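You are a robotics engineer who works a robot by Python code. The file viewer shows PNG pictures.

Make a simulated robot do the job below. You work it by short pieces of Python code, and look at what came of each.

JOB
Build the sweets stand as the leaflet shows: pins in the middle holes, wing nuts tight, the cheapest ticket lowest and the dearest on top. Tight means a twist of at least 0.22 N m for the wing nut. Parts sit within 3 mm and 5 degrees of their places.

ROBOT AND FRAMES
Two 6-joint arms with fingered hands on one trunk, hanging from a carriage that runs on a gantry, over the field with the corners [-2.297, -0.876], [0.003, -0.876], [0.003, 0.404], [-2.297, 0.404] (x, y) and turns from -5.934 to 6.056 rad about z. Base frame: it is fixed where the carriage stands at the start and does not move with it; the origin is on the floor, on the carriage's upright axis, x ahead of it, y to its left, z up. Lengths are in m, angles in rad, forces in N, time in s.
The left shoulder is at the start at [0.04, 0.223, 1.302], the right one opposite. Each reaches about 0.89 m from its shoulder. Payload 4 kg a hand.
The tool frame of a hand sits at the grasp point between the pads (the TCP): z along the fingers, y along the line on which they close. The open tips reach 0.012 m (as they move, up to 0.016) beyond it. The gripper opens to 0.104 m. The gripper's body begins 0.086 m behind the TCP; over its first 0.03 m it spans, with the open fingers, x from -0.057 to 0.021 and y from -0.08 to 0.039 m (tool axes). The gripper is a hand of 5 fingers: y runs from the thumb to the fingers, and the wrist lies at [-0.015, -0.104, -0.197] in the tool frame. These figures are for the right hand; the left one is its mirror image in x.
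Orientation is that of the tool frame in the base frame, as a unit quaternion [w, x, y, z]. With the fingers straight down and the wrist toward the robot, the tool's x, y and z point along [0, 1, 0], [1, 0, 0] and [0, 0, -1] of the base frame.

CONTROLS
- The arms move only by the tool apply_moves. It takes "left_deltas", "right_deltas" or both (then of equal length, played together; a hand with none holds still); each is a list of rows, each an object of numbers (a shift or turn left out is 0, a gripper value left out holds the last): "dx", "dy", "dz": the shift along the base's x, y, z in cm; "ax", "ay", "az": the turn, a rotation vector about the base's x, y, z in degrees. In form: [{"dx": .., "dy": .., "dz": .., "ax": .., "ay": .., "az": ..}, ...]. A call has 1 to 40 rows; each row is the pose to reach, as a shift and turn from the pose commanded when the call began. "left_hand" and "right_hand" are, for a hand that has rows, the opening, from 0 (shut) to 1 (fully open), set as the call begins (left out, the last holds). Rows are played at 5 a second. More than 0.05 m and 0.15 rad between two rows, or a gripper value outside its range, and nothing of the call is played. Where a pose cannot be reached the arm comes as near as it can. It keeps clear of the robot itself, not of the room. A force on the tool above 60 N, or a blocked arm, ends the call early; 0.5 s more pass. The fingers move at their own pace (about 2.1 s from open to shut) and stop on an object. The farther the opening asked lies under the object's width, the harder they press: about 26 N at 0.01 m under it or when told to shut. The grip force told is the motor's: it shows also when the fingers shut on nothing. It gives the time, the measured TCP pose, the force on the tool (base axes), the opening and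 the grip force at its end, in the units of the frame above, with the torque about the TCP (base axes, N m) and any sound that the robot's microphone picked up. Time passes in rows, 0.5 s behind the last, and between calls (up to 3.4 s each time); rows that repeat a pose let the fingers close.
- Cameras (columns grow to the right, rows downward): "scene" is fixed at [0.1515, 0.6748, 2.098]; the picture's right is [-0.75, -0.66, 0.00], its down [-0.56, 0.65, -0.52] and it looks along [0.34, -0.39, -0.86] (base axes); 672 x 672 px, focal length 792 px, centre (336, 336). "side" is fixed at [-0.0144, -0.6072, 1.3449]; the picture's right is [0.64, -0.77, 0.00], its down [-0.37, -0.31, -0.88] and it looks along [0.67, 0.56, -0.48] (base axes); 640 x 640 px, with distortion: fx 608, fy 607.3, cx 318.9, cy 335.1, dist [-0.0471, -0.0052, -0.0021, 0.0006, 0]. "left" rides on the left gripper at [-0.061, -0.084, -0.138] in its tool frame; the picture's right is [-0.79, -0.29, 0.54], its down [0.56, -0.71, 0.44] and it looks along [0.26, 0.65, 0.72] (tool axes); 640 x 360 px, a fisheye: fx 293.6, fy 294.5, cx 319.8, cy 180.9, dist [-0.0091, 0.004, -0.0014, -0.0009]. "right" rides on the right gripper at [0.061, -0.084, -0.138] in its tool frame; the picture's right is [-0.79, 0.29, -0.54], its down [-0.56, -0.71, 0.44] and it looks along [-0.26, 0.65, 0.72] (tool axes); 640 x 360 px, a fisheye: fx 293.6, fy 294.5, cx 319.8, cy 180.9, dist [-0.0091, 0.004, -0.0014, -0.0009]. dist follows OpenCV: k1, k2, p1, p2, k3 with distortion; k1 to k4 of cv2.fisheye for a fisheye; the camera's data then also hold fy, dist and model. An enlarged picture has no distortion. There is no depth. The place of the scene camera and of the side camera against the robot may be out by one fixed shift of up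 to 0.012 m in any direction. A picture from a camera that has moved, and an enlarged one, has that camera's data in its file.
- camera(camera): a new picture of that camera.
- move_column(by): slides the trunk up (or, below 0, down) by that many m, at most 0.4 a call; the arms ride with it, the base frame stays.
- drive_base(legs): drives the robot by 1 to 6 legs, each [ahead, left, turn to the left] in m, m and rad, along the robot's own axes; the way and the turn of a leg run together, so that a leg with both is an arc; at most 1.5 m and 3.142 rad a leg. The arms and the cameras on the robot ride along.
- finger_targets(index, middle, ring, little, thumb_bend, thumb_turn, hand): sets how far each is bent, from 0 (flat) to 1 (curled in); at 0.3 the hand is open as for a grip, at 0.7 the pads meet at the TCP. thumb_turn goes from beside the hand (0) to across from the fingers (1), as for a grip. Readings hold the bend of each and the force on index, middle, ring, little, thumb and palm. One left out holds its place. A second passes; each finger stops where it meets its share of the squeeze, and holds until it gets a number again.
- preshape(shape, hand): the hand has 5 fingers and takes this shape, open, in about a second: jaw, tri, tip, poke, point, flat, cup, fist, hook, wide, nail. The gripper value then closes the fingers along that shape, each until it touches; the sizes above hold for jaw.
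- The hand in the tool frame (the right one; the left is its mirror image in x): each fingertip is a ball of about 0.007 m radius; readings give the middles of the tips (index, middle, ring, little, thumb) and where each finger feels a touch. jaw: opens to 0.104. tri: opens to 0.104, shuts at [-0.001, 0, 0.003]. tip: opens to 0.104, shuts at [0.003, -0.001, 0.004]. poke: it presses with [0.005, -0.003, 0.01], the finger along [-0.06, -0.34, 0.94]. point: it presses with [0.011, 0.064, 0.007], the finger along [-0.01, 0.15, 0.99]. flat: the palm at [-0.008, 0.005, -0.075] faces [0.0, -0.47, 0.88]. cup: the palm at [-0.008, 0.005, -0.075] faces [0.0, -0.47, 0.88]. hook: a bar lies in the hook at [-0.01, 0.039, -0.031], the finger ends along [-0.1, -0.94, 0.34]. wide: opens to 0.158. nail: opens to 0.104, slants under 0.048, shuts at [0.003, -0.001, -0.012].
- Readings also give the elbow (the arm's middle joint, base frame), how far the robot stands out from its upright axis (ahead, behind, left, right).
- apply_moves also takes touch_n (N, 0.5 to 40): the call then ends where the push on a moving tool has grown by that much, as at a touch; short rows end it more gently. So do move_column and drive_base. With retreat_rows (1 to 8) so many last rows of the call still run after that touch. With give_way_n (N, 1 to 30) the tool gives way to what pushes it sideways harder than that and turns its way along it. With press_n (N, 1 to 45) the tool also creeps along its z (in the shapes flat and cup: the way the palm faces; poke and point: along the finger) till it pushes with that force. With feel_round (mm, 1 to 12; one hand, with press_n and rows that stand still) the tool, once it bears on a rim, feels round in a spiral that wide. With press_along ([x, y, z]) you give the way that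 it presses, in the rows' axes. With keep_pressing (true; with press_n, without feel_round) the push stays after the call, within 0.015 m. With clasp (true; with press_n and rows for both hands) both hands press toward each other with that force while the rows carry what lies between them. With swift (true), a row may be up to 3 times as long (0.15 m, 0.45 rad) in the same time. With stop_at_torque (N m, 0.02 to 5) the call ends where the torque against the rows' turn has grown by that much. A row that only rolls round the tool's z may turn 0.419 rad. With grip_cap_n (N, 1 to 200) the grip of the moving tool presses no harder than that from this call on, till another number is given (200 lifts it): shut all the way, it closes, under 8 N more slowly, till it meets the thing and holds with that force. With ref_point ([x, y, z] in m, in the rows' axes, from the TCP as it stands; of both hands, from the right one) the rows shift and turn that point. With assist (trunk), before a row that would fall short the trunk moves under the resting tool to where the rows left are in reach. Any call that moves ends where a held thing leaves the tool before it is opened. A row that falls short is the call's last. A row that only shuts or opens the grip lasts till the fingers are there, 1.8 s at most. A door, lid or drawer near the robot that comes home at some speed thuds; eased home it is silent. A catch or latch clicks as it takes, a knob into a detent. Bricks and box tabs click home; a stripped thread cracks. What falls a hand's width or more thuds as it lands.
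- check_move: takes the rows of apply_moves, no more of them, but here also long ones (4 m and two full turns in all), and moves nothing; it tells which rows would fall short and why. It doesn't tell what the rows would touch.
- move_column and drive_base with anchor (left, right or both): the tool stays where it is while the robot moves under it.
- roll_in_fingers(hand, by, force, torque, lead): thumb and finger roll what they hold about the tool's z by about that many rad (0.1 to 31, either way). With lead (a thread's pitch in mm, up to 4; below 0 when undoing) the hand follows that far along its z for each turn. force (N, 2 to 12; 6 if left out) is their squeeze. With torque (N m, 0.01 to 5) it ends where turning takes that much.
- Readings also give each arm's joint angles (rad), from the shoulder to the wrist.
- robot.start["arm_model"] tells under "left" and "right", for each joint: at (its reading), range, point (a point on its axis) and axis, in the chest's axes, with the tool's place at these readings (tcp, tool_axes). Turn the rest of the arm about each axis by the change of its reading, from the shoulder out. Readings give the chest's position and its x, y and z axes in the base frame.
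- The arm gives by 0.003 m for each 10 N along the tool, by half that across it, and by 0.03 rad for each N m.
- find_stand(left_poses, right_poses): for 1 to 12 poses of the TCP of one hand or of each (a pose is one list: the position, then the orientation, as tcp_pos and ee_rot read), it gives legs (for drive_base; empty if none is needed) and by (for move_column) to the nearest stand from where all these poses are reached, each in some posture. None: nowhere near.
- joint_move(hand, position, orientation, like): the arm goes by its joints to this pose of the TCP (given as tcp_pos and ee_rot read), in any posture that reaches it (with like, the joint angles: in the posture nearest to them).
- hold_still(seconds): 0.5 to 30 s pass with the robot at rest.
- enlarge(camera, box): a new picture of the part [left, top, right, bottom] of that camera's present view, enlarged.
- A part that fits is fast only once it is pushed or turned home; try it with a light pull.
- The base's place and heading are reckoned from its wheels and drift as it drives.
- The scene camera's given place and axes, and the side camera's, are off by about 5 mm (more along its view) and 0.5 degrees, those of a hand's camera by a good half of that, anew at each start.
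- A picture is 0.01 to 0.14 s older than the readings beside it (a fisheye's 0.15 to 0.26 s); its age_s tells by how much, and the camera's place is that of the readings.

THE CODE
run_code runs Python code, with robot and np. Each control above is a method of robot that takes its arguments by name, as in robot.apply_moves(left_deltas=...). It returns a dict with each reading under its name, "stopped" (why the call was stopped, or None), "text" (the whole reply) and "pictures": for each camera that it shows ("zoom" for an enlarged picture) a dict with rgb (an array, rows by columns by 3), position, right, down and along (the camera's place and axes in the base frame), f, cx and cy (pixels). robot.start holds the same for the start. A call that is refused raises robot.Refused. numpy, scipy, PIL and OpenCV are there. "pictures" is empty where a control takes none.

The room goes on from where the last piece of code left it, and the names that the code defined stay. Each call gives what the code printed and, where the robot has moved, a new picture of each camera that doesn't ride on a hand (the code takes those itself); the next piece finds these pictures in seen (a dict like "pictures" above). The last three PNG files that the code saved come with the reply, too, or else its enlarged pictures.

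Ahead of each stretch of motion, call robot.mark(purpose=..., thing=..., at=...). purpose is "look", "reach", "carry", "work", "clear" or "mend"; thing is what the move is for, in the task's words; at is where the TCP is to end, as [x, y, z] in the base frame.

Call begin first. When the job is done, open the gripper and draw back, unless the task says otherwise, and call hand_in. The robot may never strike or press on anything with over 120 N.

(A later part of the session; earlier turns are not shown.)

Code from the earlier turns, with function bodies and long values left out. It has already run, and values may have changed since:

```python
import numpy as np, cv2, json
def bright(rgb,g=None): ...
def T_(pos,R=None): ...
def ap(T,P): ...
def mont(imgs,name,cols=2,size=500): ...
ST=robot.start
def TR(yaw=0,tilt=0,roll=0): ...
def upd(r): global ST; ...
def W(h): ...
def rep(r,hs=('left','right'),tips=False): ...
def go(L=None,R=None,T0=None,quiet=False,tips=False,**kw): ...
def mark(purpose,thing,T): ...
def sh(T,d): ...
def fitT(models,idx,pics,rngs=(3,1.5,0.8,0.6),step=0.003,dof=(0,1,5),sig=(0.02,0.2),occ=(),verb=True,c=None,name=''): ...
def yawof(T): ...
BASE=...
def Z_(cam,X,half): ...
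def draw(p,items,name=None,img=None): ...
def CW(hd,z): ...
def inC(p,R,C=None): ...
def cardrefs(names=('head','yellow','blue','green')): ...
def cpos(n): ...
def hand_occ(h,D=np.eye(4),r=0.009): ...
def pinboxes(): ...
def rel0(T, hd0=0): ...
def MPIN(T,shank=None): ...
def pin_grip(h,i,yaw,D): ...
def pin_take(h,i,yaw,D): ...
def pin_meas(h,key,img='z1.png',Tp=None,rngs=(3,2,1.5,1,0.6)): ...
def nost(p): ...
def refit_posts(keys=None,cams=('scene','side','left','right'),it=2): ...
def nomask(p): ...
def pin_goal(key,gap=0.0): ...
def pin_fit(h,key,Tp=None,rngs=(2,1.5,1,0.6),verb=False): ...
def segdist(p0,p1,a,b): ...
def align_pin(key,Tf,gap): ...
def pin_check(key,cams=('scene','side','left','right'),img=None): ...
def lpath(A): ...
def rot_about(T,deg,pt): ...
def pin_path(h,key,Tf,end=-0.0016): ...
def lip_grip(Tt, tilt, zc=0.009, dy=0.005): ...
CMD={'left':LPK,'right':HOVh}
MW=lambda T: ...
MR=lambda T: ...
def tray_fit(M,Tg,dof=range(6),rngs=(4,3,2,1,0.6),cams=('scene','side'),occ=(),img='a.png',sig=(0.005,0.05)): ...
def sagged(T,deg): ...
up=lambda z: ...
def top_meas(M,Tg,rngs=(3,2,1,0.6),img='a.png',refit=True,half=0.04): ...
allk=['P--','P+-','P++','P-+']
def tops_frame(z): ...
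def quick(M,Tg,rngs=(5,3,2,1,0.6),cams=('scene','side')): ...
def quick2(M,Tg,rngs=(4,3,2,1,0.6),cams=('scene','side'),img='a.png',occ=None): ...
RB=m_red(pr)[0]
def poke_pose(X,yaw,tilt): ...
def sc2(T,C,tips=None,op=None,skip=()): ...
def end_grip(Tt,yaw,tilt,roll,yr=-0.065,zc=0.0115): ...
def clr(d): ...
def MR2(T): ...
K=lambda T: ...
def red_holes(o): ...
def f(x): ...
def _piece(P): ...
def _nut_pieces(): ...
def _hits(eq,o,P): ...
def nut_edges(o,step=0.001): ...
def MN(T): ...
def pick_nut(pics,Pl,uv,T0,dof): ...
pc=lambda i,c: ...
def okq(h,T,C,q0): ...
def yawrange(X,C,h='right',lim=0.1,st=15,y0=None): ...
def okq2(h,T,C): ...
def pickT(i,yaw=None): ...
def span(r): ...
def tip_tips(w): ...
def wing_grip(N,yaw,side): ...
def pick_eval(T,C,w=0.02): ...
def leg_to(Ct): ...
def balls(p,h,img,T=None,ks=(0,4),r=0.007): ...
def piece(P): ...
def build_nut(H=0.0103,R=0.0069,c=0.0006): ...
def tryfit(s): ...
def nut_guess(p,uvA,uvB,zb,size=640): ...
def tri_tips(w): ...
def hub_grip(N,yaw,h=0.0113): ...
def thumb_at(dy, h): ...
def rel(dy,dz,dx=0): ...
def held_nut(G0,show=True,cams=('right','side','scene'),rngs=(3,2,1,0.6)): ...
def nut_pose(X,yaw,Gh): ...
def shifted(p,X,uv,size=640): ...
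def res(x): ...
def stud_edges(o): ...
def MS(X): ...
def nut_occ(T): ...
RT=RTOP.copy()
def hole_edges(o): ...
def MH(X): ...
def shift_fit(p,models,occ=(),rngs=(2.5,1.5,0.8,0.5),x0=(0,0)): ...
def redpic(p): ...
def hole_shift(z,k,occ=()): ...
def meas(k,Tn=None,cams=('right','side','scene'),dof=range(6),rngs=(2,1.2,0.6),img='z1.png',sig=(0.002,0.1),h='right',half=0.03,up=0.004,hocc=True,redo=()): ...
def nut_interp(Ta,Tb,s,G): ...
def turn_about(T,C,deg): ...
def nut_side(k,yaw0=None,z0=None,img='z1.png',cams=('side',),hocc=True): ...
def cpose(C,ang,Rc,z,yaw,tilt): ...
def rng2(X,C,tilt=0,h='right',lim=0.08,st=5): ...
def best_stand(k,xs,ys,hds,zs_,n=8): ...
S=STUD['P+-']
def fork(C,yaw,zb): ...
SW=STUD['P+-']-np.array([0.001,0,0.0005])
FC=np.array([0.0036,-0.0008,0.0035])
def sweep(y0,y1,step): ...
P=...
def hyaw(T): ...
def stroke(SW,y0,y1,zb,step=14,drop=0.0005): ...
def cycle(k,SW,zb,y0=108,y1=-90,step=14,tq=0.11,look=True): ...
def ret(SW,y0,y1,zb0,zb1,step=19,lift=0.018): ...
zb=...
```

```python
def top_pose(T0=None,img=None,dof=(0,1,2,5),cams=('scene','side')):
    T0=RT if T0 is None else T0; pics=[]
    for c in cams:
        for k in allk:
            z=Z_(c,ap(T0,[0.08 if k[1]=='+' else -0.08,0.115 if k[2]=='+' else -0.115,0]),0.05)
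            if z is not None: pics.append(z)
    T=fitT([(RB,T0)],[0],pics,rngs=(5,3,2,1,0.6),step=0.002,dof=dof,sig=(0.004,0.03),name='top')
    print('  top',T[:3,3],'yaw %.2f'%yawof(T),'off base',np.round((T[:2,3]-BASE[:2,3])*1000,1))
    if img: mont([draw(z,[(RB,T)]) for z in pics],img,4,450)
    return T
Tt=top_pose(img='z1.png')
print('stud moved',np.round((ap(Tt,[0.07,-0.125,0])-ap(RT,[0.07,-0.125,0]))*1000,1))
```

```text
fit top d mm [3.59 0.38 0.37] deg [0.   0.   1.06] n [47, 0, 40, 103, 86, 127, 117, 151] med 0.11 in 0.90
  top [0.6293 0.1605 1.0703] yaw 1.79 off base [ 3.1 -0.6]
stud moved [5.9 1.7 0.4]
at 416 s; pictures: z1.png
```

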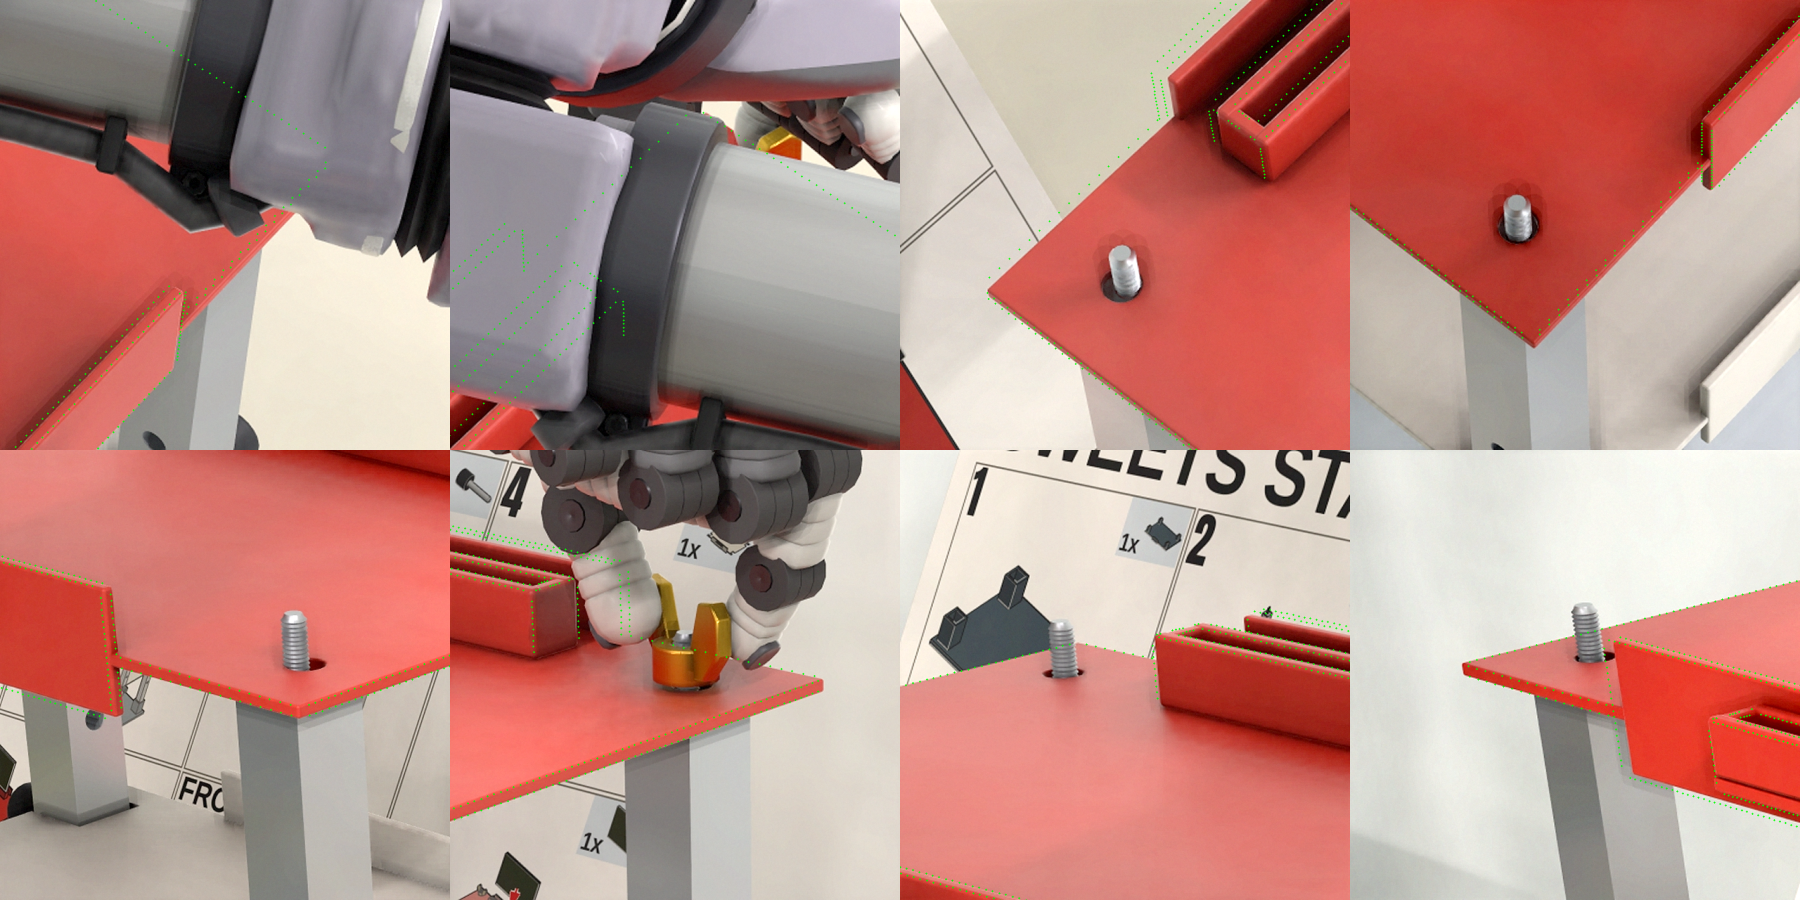

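```python
RB2=[b for i,b in enumerate(RB) if i!=2]
def top_pose(T0=None,img=None,dof=(0,1,5),cams=('scene','side'),lab=''):
    T0=RT if T0 is None else T0; pics=[]
    for c in cams:
        for k in allk:
            z=Z_(c,ap(T0,[0.08 if k[1]=='+' else -0.08,0.115 if k[2]=='+' else -0.115,0]),0.05)
            if z is not None: pics.append(z)
    T=fitT([(RB2,T0)],[0],pics,rngs=(5,3,2,1,0.6),step=0.002,dof=dof,sig=(0.004,0.03),occ=[([RB[2]],T0)],verb=False)
    print('  top',lab,'off base',np.round((T[:3,3]-BASE[:3,3]-[0,0,0.2635])*1000,1),'yaw %.2f'%(yawof(T)-yawof(BASE)),'corners',{k:np.round((ap(T,c_)-ap(BASE,c_))[:2]*1000,1).tolist() for k in allk for c_ in [[0.07 if k[1]=='+' else -0.07,0.125 if k[2]=='+' else -0.125,0]]})
    if img: mont([draw(z,[(RB2,T)]) for z in pics],img,4,450)
    return T
top_pose(lab='stroke end')
COR={'P+-':lambda y:np.array([-0.002,-0.0015,0])*np.clip((108-y)/198,0,1)}; KC='P+-'
def fork(C,yaw,zb): R=TR(yaw); return T_(np.array([C[0],C[1],zb])+COR[KC](yaw)-R@FC,R)
def cycle(k,SW,zb,y0=108,y1=-90,step=14,tq=0.11,look=True,top=False):
    P=ret(SW,hyaw(CMD['right']),y0,zb,zb); mark('work','wing nut',P[-1]); go(R=P,T0=CMD,quiet=True); CMD['right']=P[-1]
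    T=nut_side(k,yaw0=y1-21.5,z0=zb-0.014) if look else None
    if top: top_pose(lab='rest',img='z2.png')
    P=stroke(SW,y0,y1,zb,step); mark('work','wing nut',P[-1]); r=go(R=P,T0=CMD,stop_at_torque=tq); CMD['right']=P[-1] if r['stopped'] is None else W('right')
    print('  yaw %.1f'%hyaw(W('right')))
    if top: top_pose(lab='end')
    return r,T
r,T=cycle('P+-',SW,zb,top=True); zb-=0.0005
```

```text
top stroke end off base [ 3.3 -0.2 -0.1] yaw 1.20 corners {'P--': [6.0, -1.6], 'P+-': [5.9, 1.3], 'P++': [0.7, 1.2], 'P-+': [0.8, -1.7]}
  nut P+- n 54 off [-0.3  0. ] gap 1.39 yaw 70.1
  top rest off base [ 2.2 -0.7 -0.1] yaw 0.37 corners {'P--': [3.0, -1.2], 'P+-': [3.0, -0.3], 'P++': [1.3, -0.3], 'P-+': [1.4, -1.2]}
t 423.5 stopped: None
  right [0.6936 0.0354 1.0891] F [-1.1, -0.2, 0.1] M [-0.01, -0.03, 0.05] w 0.015 grip 0.1 tip ff [1.4, 0.0, 0.0, 0.1, 1.6, 0.1]
   right_touch: [[0.0008, 0.0117, 0.0039], -, -, -, [0.0057, -0.0135, 0.0032]] | right joints allow a turn about the tool's z of: [0.524, -3.84]
  yaw -90.2
  top end off base [ 2.5 -0.6 -0.1] yaw 0.56 corners {'P--': [3.7, -1.3], 'P+-': [3.7, 0.1], 'P++': [1.2, 0.0], 'P-+': [1.3, -1.3]}
at 423 s; pictures: scene, side, z1.png, z2.png
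```

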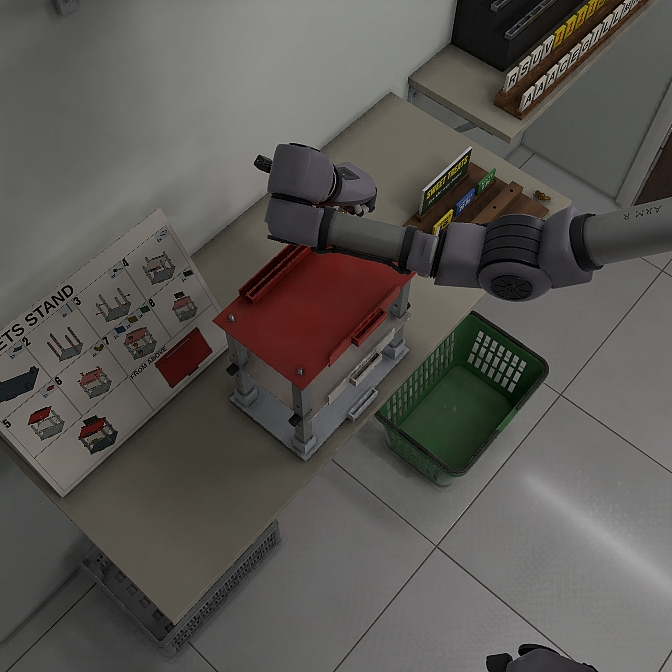

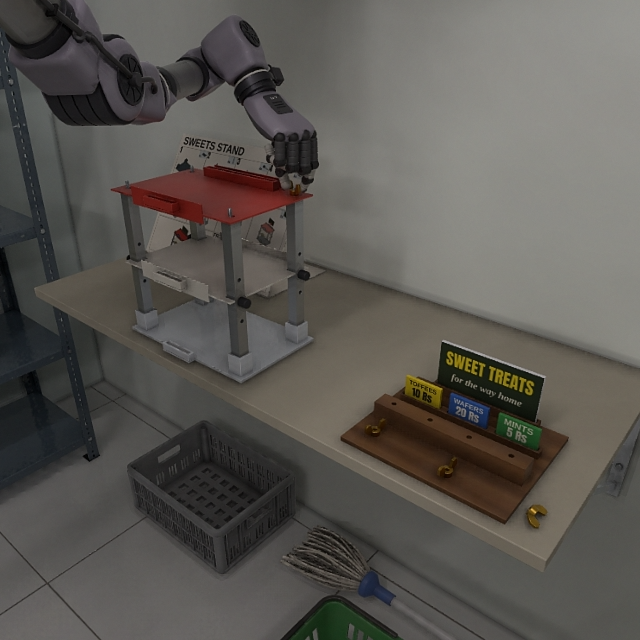

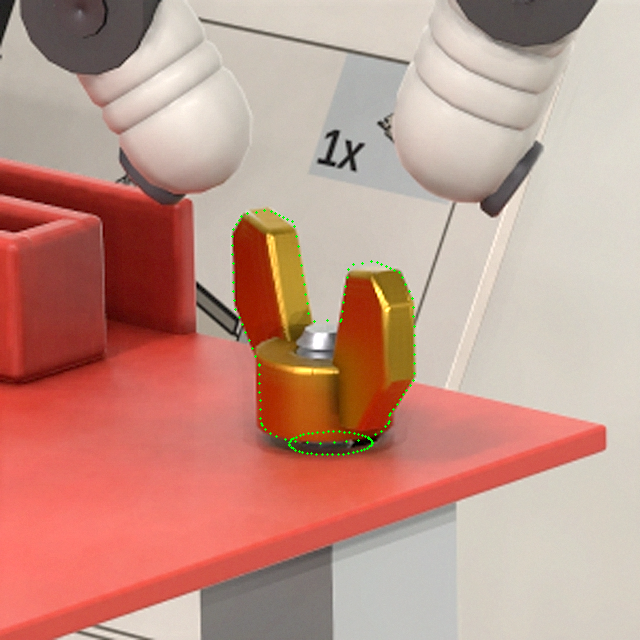

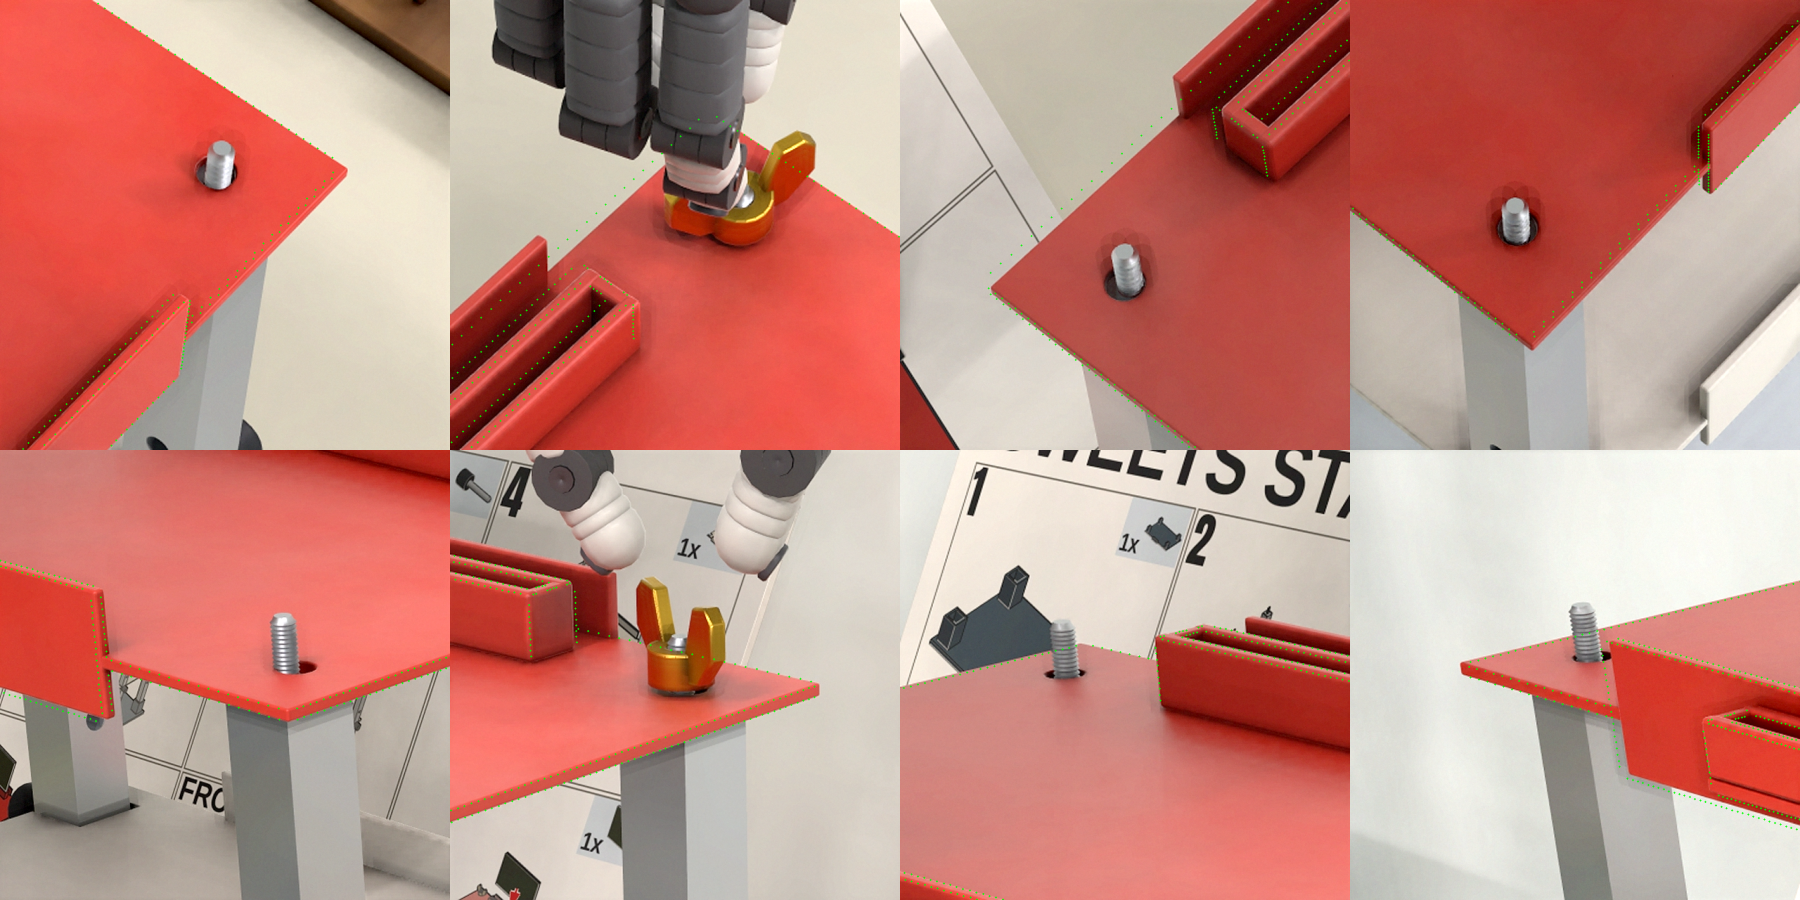

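```python
r,T=cycle('P+-',SW,zb,step=9,tq=0.09); zb-=0.0004
if not r['stopped']:
    r,T=cycle('P+-',SW,zb,step=6,tq=0.09)
rep(r,['right'],True)
top_pose(lab='now')
z=Z_('side',S,0.03); zr=Z_('right',S,0.035)
mont([bright(z['rgb']),bright(zr['rgb'])],'z2.png',2,640)
```

```text
nut P+- n 54 off [-0.2 -0. ] gap 0.79 yaw 70.1
t 432.2 stopped: None
  right [0.6926 0.035  1.0879] F [-1.0, 0.5, -0.2] M [-0.03, -0.04, 0.07] w 0.0151 grip 0.0 tip ff [1.2, 0.1, 0.0, 0.1, 1.5, 0.0]
   right_touch: [[0.0009, 0.0117, 0.0041], -, -, -, [0.0064, -0.0129, 0.0026]] | right joints allow a turn about the tool's z of: [0.524, -3.84]
  yaw -89.9
  nut P+- n 49 off [-0.3 -0.1] gap 0.18 yaw 70.5
t 443.2 stopped: None
  right [0.6928 0.0344 1.088 ] F [-0.1, 1.2, 0.1] M [-0.03, 0.04, 0.02] w 0.0136 grip 0.0 tip ff [1.2, 0.0, 0.1, 0.0, 1.7, 0.1]
   right_touch: [[0.0012, 0.0126, 0.0047], -, -, -, [0.0054, -0.013, 0.0034]] | right joints allow a turn about the tool's z of: [0.524, -3.84]
  yaw -90.3
t 443.2 stopped: None
  right [0.6928 0.0344 1.088 ] F [-0.1, 1.2, 0.1] M [-0.03, 0.04, 0.02] w 0.0136 grip 0.0 tip ff [1.2, 0.0, 0.1, 0.0, 1.7, 0.1]
   tips [[0.0066, 0.0149, 0.0052], [-0.0107, -0.0042, -0.0465], [-0.0261, -0.0069, -0.0551], [-0.0419, -0.0107, -0.0623], [-0.0007, -0.0162, 0.0032]] bend [0.64, 0.93, 0.95, 0.96, 0.65, 1.0]
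   right_touch: [[0.0012, 0.0126, 0.0047], -, -, -, [0.0054, -0.013, 0.0034]] | right joints allow a turn about the tool's z of: [0.524, -3.84]
  top now off base [ 2.5 -0.7 -0.1] yaw 0.63 corners {'P--': [3.9, -1.5], 'P+-': [3.9, 0.1], 'P++': [1.1, 0.0], 'P-+': [1.1, -1.5]}
at 443 s; pictures: scene, side, z1.png, z2.png
```

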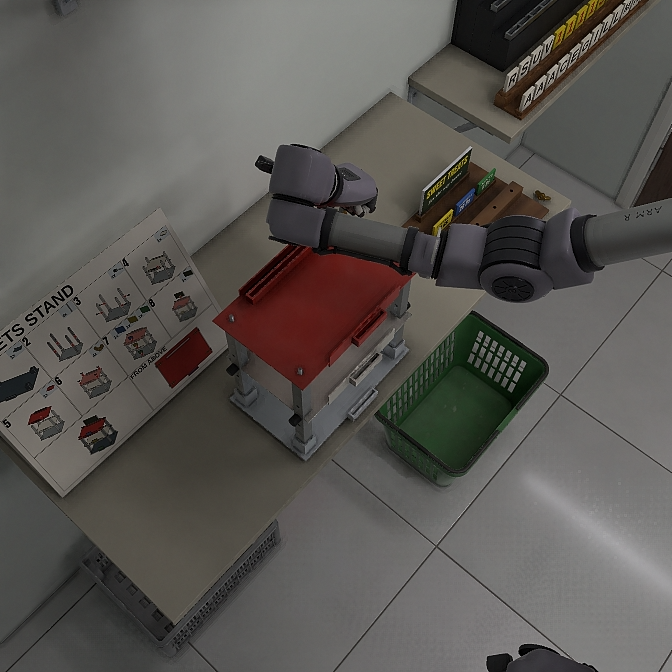

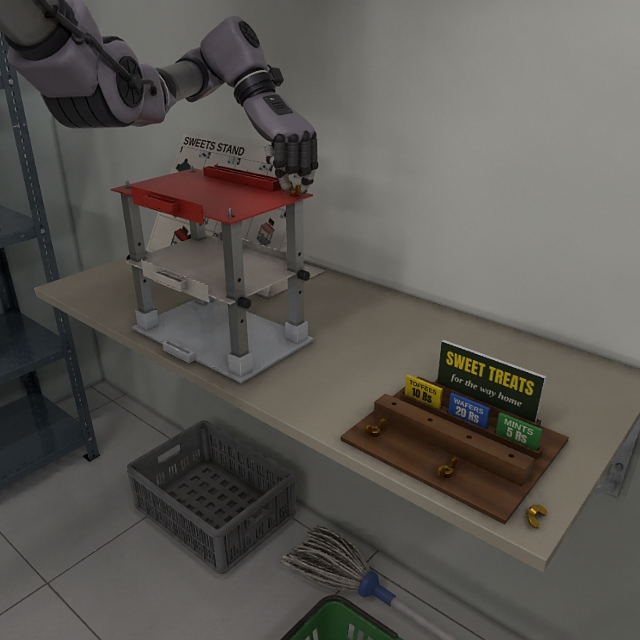

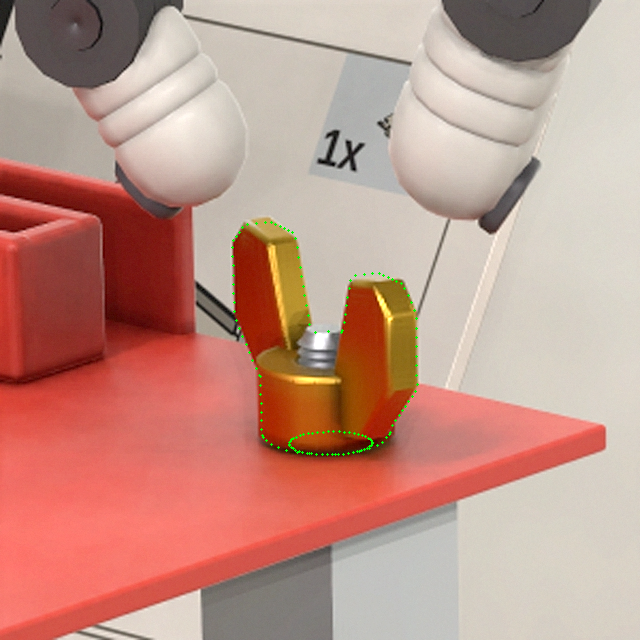

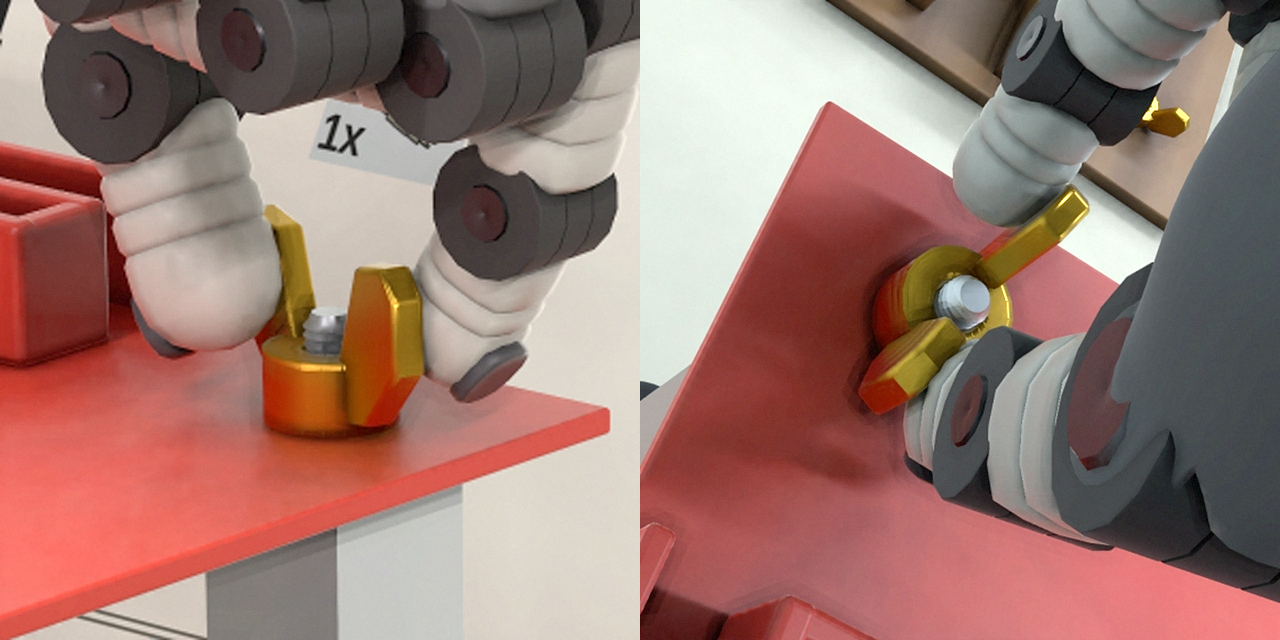

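```python
zb-=0.0003
r,T=cycle('P+-',SW,zb,step=6,tq=0.09)
rep(r,['right'],True)
top_pose(lab='now')
z=Z_('side',S,0.03); zr=Z_('right',S,0.035)
mont([bright(z['rgb']),bright(zr['rgb'])],'z2.png',2,640)
```

```text
nut P+- n 51 off [-0.4 -0. ] gap -0.22 yaw 70.5
t 452.9 stopped: stopped in row 28 (right hand): the torque grew by the amount asked; the commanded pose is now the measured one
  right [0.6954 0.0337 1.0872] F [-0.9, -2.2, -0.5] M [-0.01, -0.01, 0.07] w 0.0169 grip 0.0 tip ff [2.3, 0.0, 0.0, 0.0, 4.3, 0.0]
   right_touch: [[0.0024, 0.012, 0.0035], -, -, -, [0.0063, -0.0139, 0.0034]] | right joints allow a turn about the tool's z of: [1.396, -2.793] | stopped in row 28 (right hand): the torque grew by the amount asked; the commanded pose is now the measured one
  yaw -36.9
t 452.9 stopped: stopped in row 28 (right hand): the torque grew by the amount asked; the commanded pose is now the measured one
  right [0.6954 0.0337 1.0872] F [-0.9, -2.2, -0.5] M [-0.01, -0.01, 0.07] w 0.0169 grip 0.0 tip ff [2.3, 0.0, 0.0, 0.0, 4.3, 0.0]
   tips [[0.0073, 0.0144, 0.004], [-0.0107, -0.0042, -0.0465], [-0.0261, -0.0069, -0.0551], [-0.0419, -0.0107, -0.0623], [0.0004, -0.0163, 0.0027]] bend [0.65, 0.93, 0.95, 0.96, 0.64, 1.0]
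   right_touch: [[0.0024, 0.012, 0.0035], -, -, -, [0.0063, -0.0139, 0.0034]] | right joints allow a turn about the tool's z of: [1.396, -2.793] | stopped in row 28 (right hand): the torque grew by the amount asked; the commanded pose is now the measured one
  top now off base [ 2.2  0.2 -0.1] yaw 0.72 corners {'P--': [3.8, -0.7], 'P+-': [3.8, 1.1], 'P++': [0.6, 1.0], 'P-+': [0.7, -0.8]}
at 453 s; pictures: scene, side, z1.png, z2.png
```

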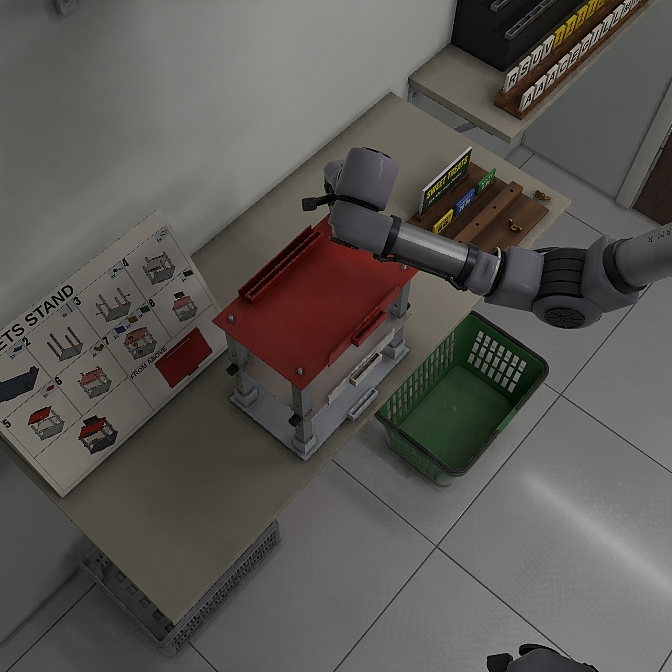

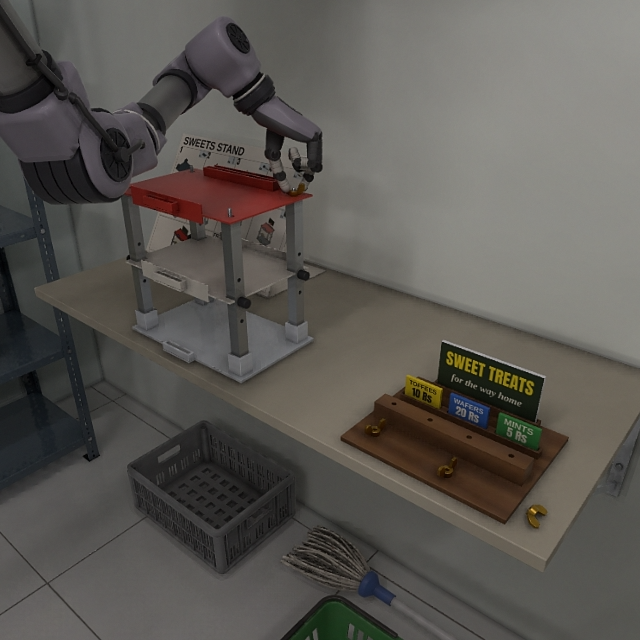

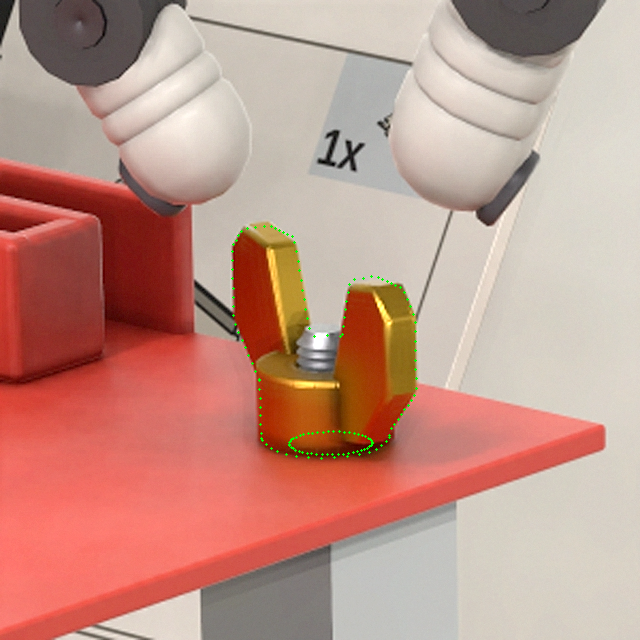

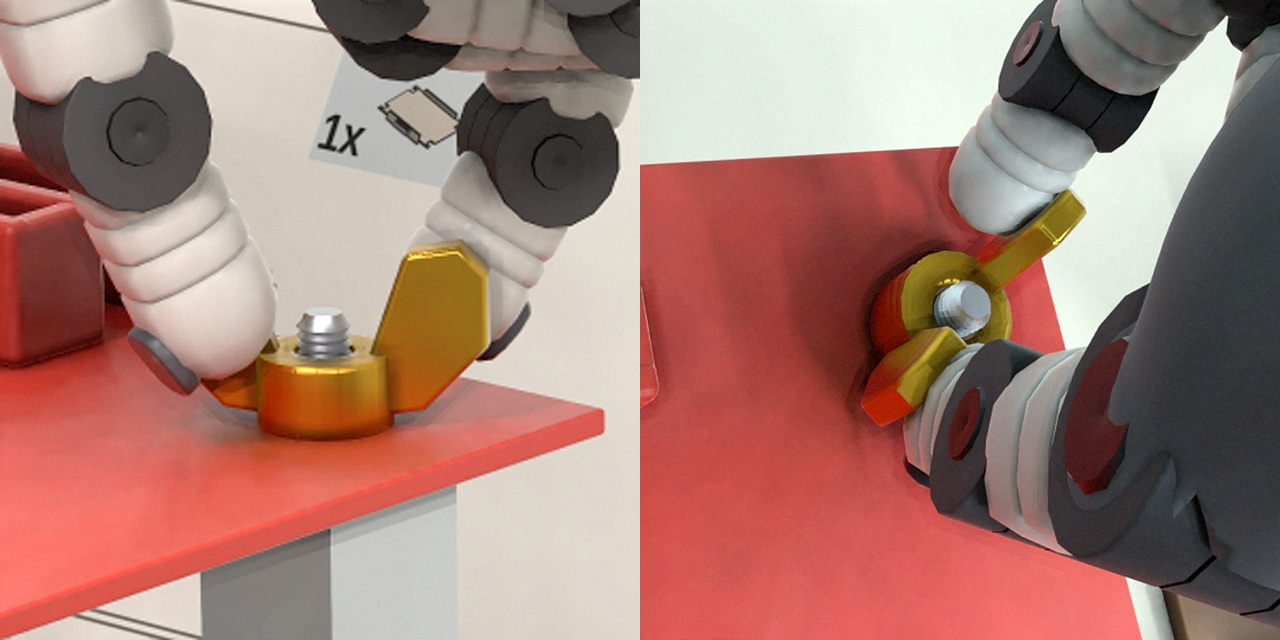

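```python
def tq_read(r=None):
    r=ST if r is None else r; ff=r['right_finger forces']; t=r['right_touch'] if 'right_touch' in r else None; out='wrist Mz %.3f'%r['right_wrist_torque'][2]
    if t and t[0] is not None and t[4] is not None:
        d=np.linalg.norm((np.array(t[0])-t[4])[:2]); out+=' fingers %.3f (span %.1f mm)'%((ff[0]+ff[4])/2*np.sqrt(max(d*d-0.0036**2,0)),d*1000)
    print('  torque:',out,'yaw %.1f'%hyaw(W('right')))
def tighten(dtq,maxdeg=45,step=2.0,shift=(0,0)):
    T0=CMD['right']; C=ap(T0,FC); n=min(38,int(maxdeg/step))
    P=[sh(turn_about(T0,C,-step*i),np.r_[np.array(shift)*min(1,i/3),0]) for i in range(1,n+1)]
    mark('work','wing nut',P[-1]); r=go(R=P,T0=CMD,stop_at_torque=dtq,tips=True); CMD['right']=P[-1] if r['stopped'] is None else W('right'); tq_read(r); return r
r=tighten(0.13,shift=(-0.0006,-0.0012))
top_pose(lab='now')
z=Z_('side',S,0.03); zr=Z_('right',S,0.035)
mont([bright(z['rgb']),bright(zr['rgb'])],'z2.png',2,640)
```

```text
t 458.3 stopped: stopped in row 15 (right hand): the torque grew by the amount asked; the commanded pose is now the measured one
  right [0.6935 0.0327 1.0877] F [-1.4, 0.5, 0.3] M [-0.03, 0.02, 0.21] w 0.0149 grip 0.0 tip ff [6.7, 0.0, 0.0, 0.1, 7.8, 0.0]
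   tips [[0.0073, 0.0144, 0.004], [-0.0107, -0.0042, -0.0465], [-0.0261, -0.0069, -0.0551], [-0.0419, -0.0107, -0.0623], [0.0005, -0.0147, 0.0035]] bend [0.64, 0.93, 0.95, 0.96, 0.64, 1.0]
   right_touch: [[0.002, 0.0127, 0.004], -, -, -, [0.0045, -0.0146, 0.0031]] | right joints allow a turn about the tool's z of: [0.873, -3.316] | stopped in row 15 (right hand): the torque grew by the amount asked; the commanded pose is now the measured one
  torque: wrist Mz 0.210 fingers 0.197 (span 27.4 mm) yaw -65.4
  top now off base [ 3.3 -0.  -0.1] yaw 0.13 corners {'P--': [3.6, -0.2], 'P+-': [3.6, 0.1], 'P++': [3.0, 0.1], 'P-+': [3.0, -0.2]}
at 458 s; pictures: scene, side, z2.png
```

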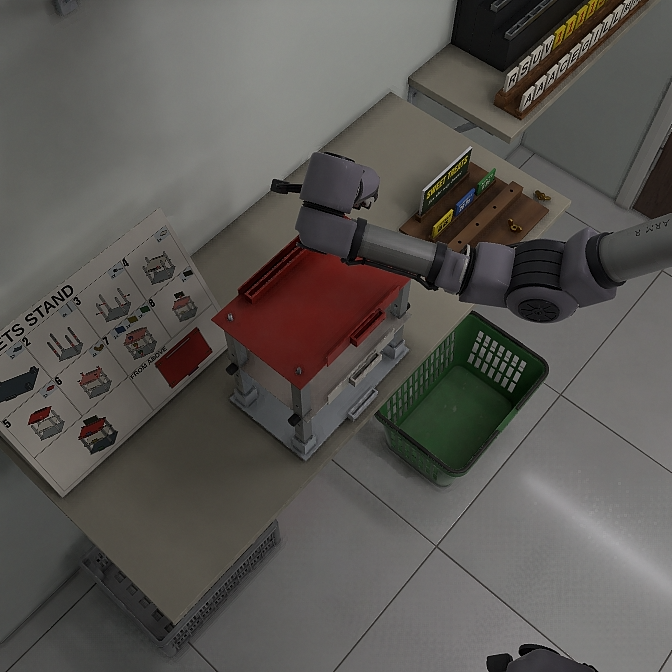

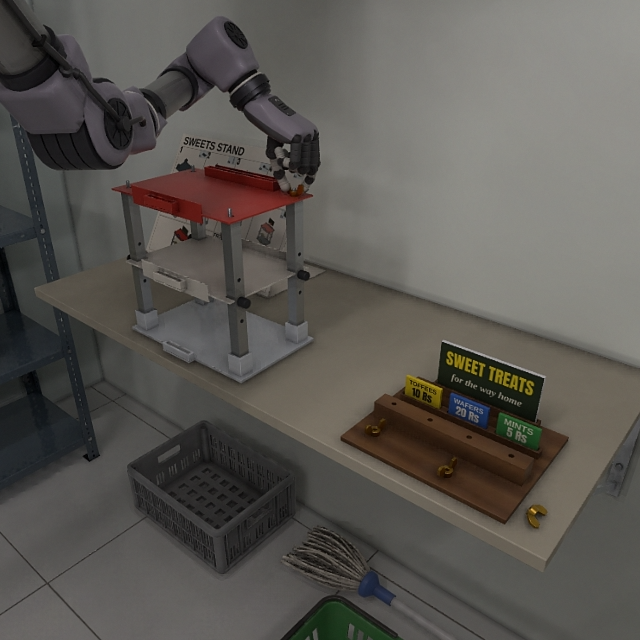

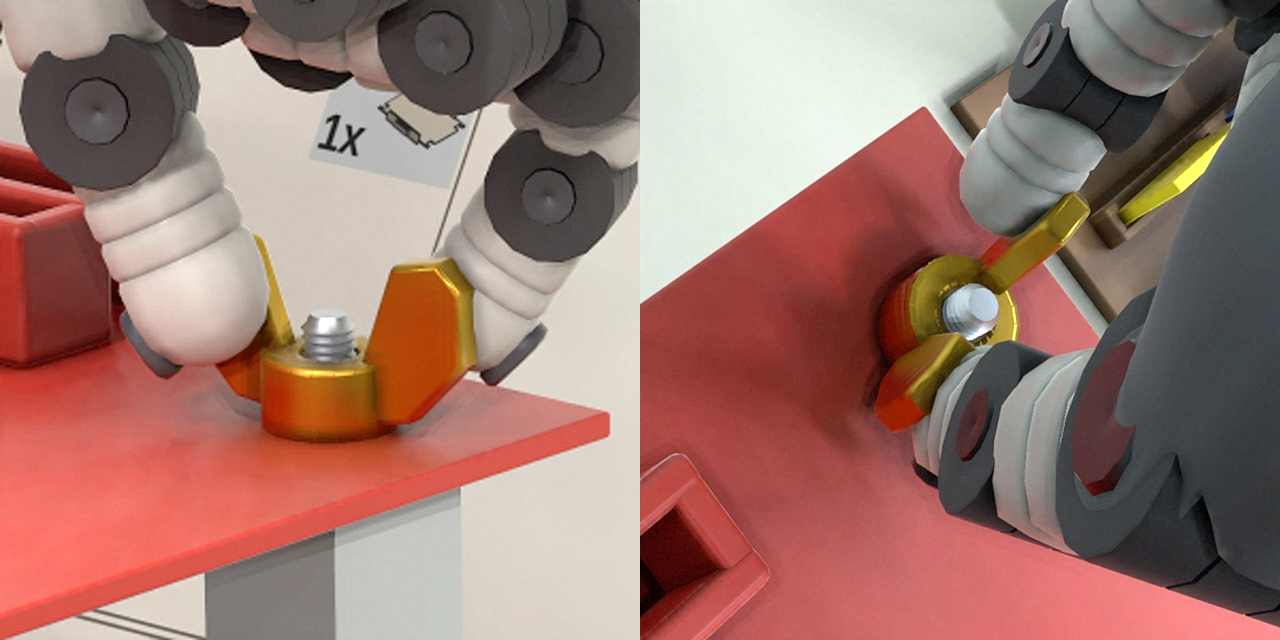

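```python
r=tighten(0.095,maxdeg=30,shift=(-0.0005,0))
r=upd(robot.hold_still(seconds=0.6)); rep(r,['right']); tq_read(r)
top_pose(lab='now')
z=Z_('side',S,0.03); zr=Z_('right',S,0.035)
mont([bright(z['rgb']),bright(zr['rgb'])],'z2.png',2,640)
```

```text
t 461.4 stopped: stopped in row 8 (right hand): the torque grew by the amount asked; the commanded pose is now the measured one
  right [0.6934 0.0338 1.0879] F [-0.7, -1.7, 1.7] M [-0.02, 0.01, 0.23] w 0.015 grip 0.0 tip ff [8.7, 0.0, 0.1, 0.1, 9.1, 0.1]
   tips [[0.0073, 0.0144, 0.004], [-0.0107, -0.0042, -0.0465], [-0.0261, -0.0069, -0.0551], [-0.0419, -0.0107, -0.0623], [-0.0004, -0.0158, 0.0023]] bend [0.64, 0.93, 0.95, 0.96, 0.64, 1.0]
   right_touch: [[0.0023, 0.013, 0.0043], -, -, -, [0.0059, -0.0156, 0.0014]] | right joints allow a turn about the tool's z of: [0.698, -3.665] | stopped in row 8 (right hand): the torque grew by the amount asked; the commanded pose is now the measured one
  torque: wrist Mz 0.230 fingers 0.255 (span 28.8 mm) yaw -79.1
t 462.1 stopped: None
  right [0.6933 0.0338 1.0877] F [0.1, -0.8, 0.1] M [0.02, -0.03, 0.25] w 0.0163 grip 0.1 tip ff [9.3, 0.0, 0.1, 0.0, 9.3, 0.0]
   right_touch: [[0.0014, 0.0131, 0.004], -, -, -, [0.0049, -0.0154, 0.0005]]
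  torque: wrist Mz 0.250 fingers 0.265 (span 28.7 mm) yaw -79.2
  top now off base [ 3.9  0.5 -0.1] yaw -0.17 corners {'P--': [3.5, 0.7], 'P+-': [3.5, 0.2], 'P++': [4.3, 0.2], 'P-+': [4.3, 0.7]}
at 462 s; pictures: scene, side, z2.png
```

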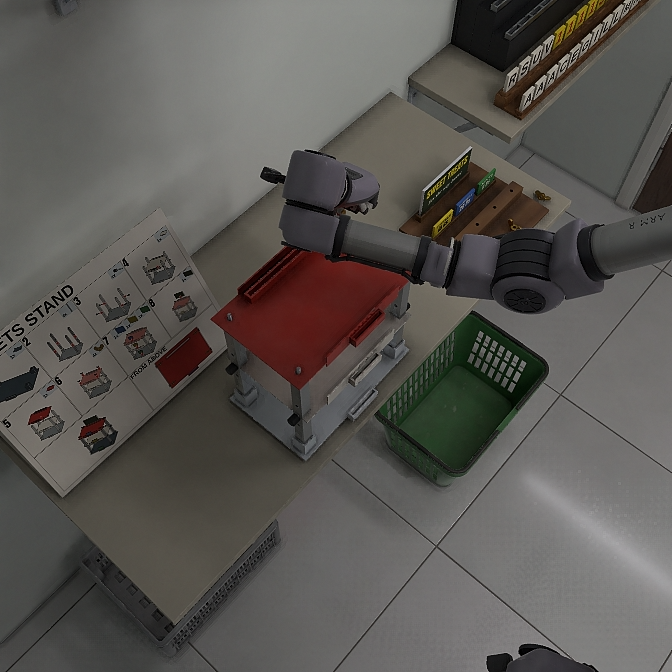

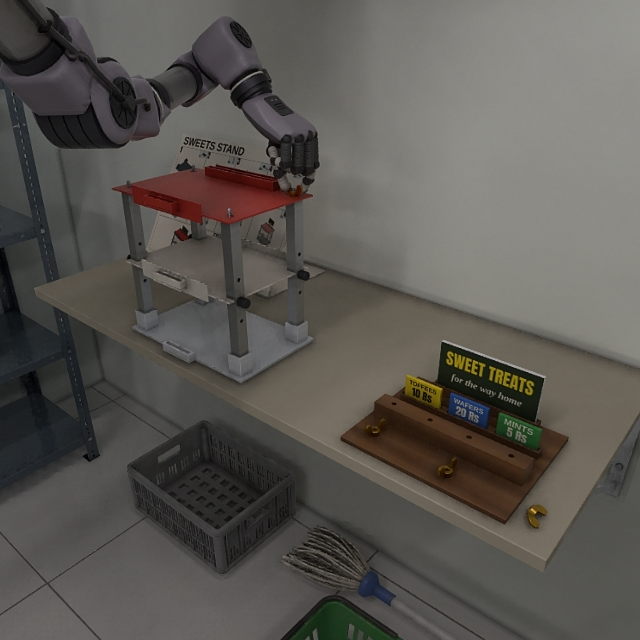

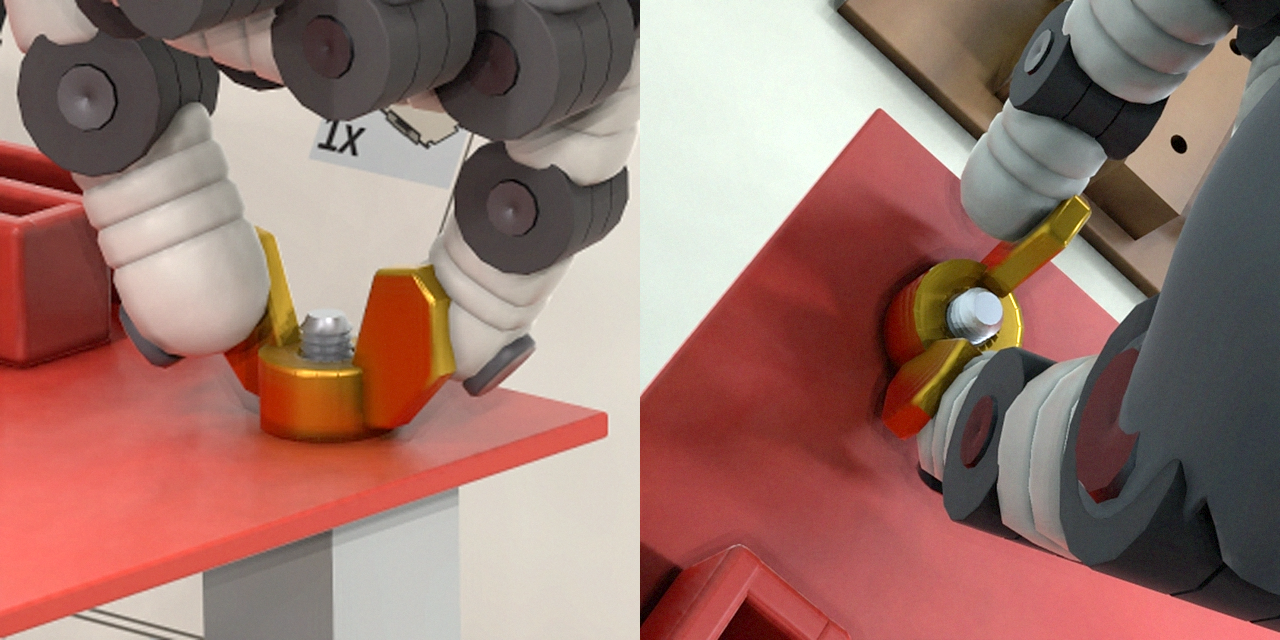

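```python
r=tighten(0.12,maxdeg=10.1,step=2.5)
T0=CMD['right']; y0=hyaw(T0); C=ap(T0,FC)
HVn=fork(SW,10,1.125)
P=[turn_about(T0,C,4),sh(turn_about(T0,C,11),[0,0,0.001]),sh(turn_about(T0,C,19),[0,0,0.008]),sh(turn_about(T0,C,27),[0,0,0.020])]
mark('clear','wing nut',P[-1])
go(R=P,T0=CMD); CMD['right']=P[-1]
Tn=nut_side('P+-'); top_pose(lab='rest',img='z2.png')
```

```text
t 463.5 stopped: None
  right [0.6931 0.0347 1.087 ] F [-0.2, -2.7, 1.6] M [0.01, -0.05, 0.34] w 0.0137 grip 0.0 tip ff [13.5, 0.0, 0.0, 0.0, 12.2, 0.1]
   tips [[0.007, 0.014, 0.005], [-0.0107, -0.0042, -0.0465], [-0.0261, -0.0069, -0.0551], [-0.0419, -0.0107, -0.0623], [-0.0004, -0.0158, 0.0023]] bend [0.64, 0.93, 0.95, 0.96, 0.64, 1.0]
   right_touch: [[0.0032, 0.0132, 0.0035], -, -, -, [0.0048, -0.0162, 0.0015]] | right joints allow a turn about the tool's z of: [0.524, -3.84]
  torque: wrist Mz 0.340 fingers 0.376 (span 29.4 mm) yaw -88.8
t 464.7 stopped: None
  right [0.6936 0.0345 1.1073] F [0.2, -0.5, 0.0] M [0.01, 0.01, -0.02] w 0.0157 grip 0.0 tip ff [0.1, 0.1, 0.0, 0.0, 0.0, 0.0]
   right joints allow a turn about the tool's z of: [1.047, -3.491]
  nut P+- n 66 off [-0.3 -0.1] gap -0.38 yaw 81.7
  top rest off base [ 2.5 -0.3 -0.1] yaw 0.32 corners {'P--': [3.2, -0.7], 'P+-': [3.2, 0.1], 'P++': [1.8, 0.1], 'P-+': [1.8, -0.7]}
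at 465 s; pictures: scene, side, z1.png, z2.png
```

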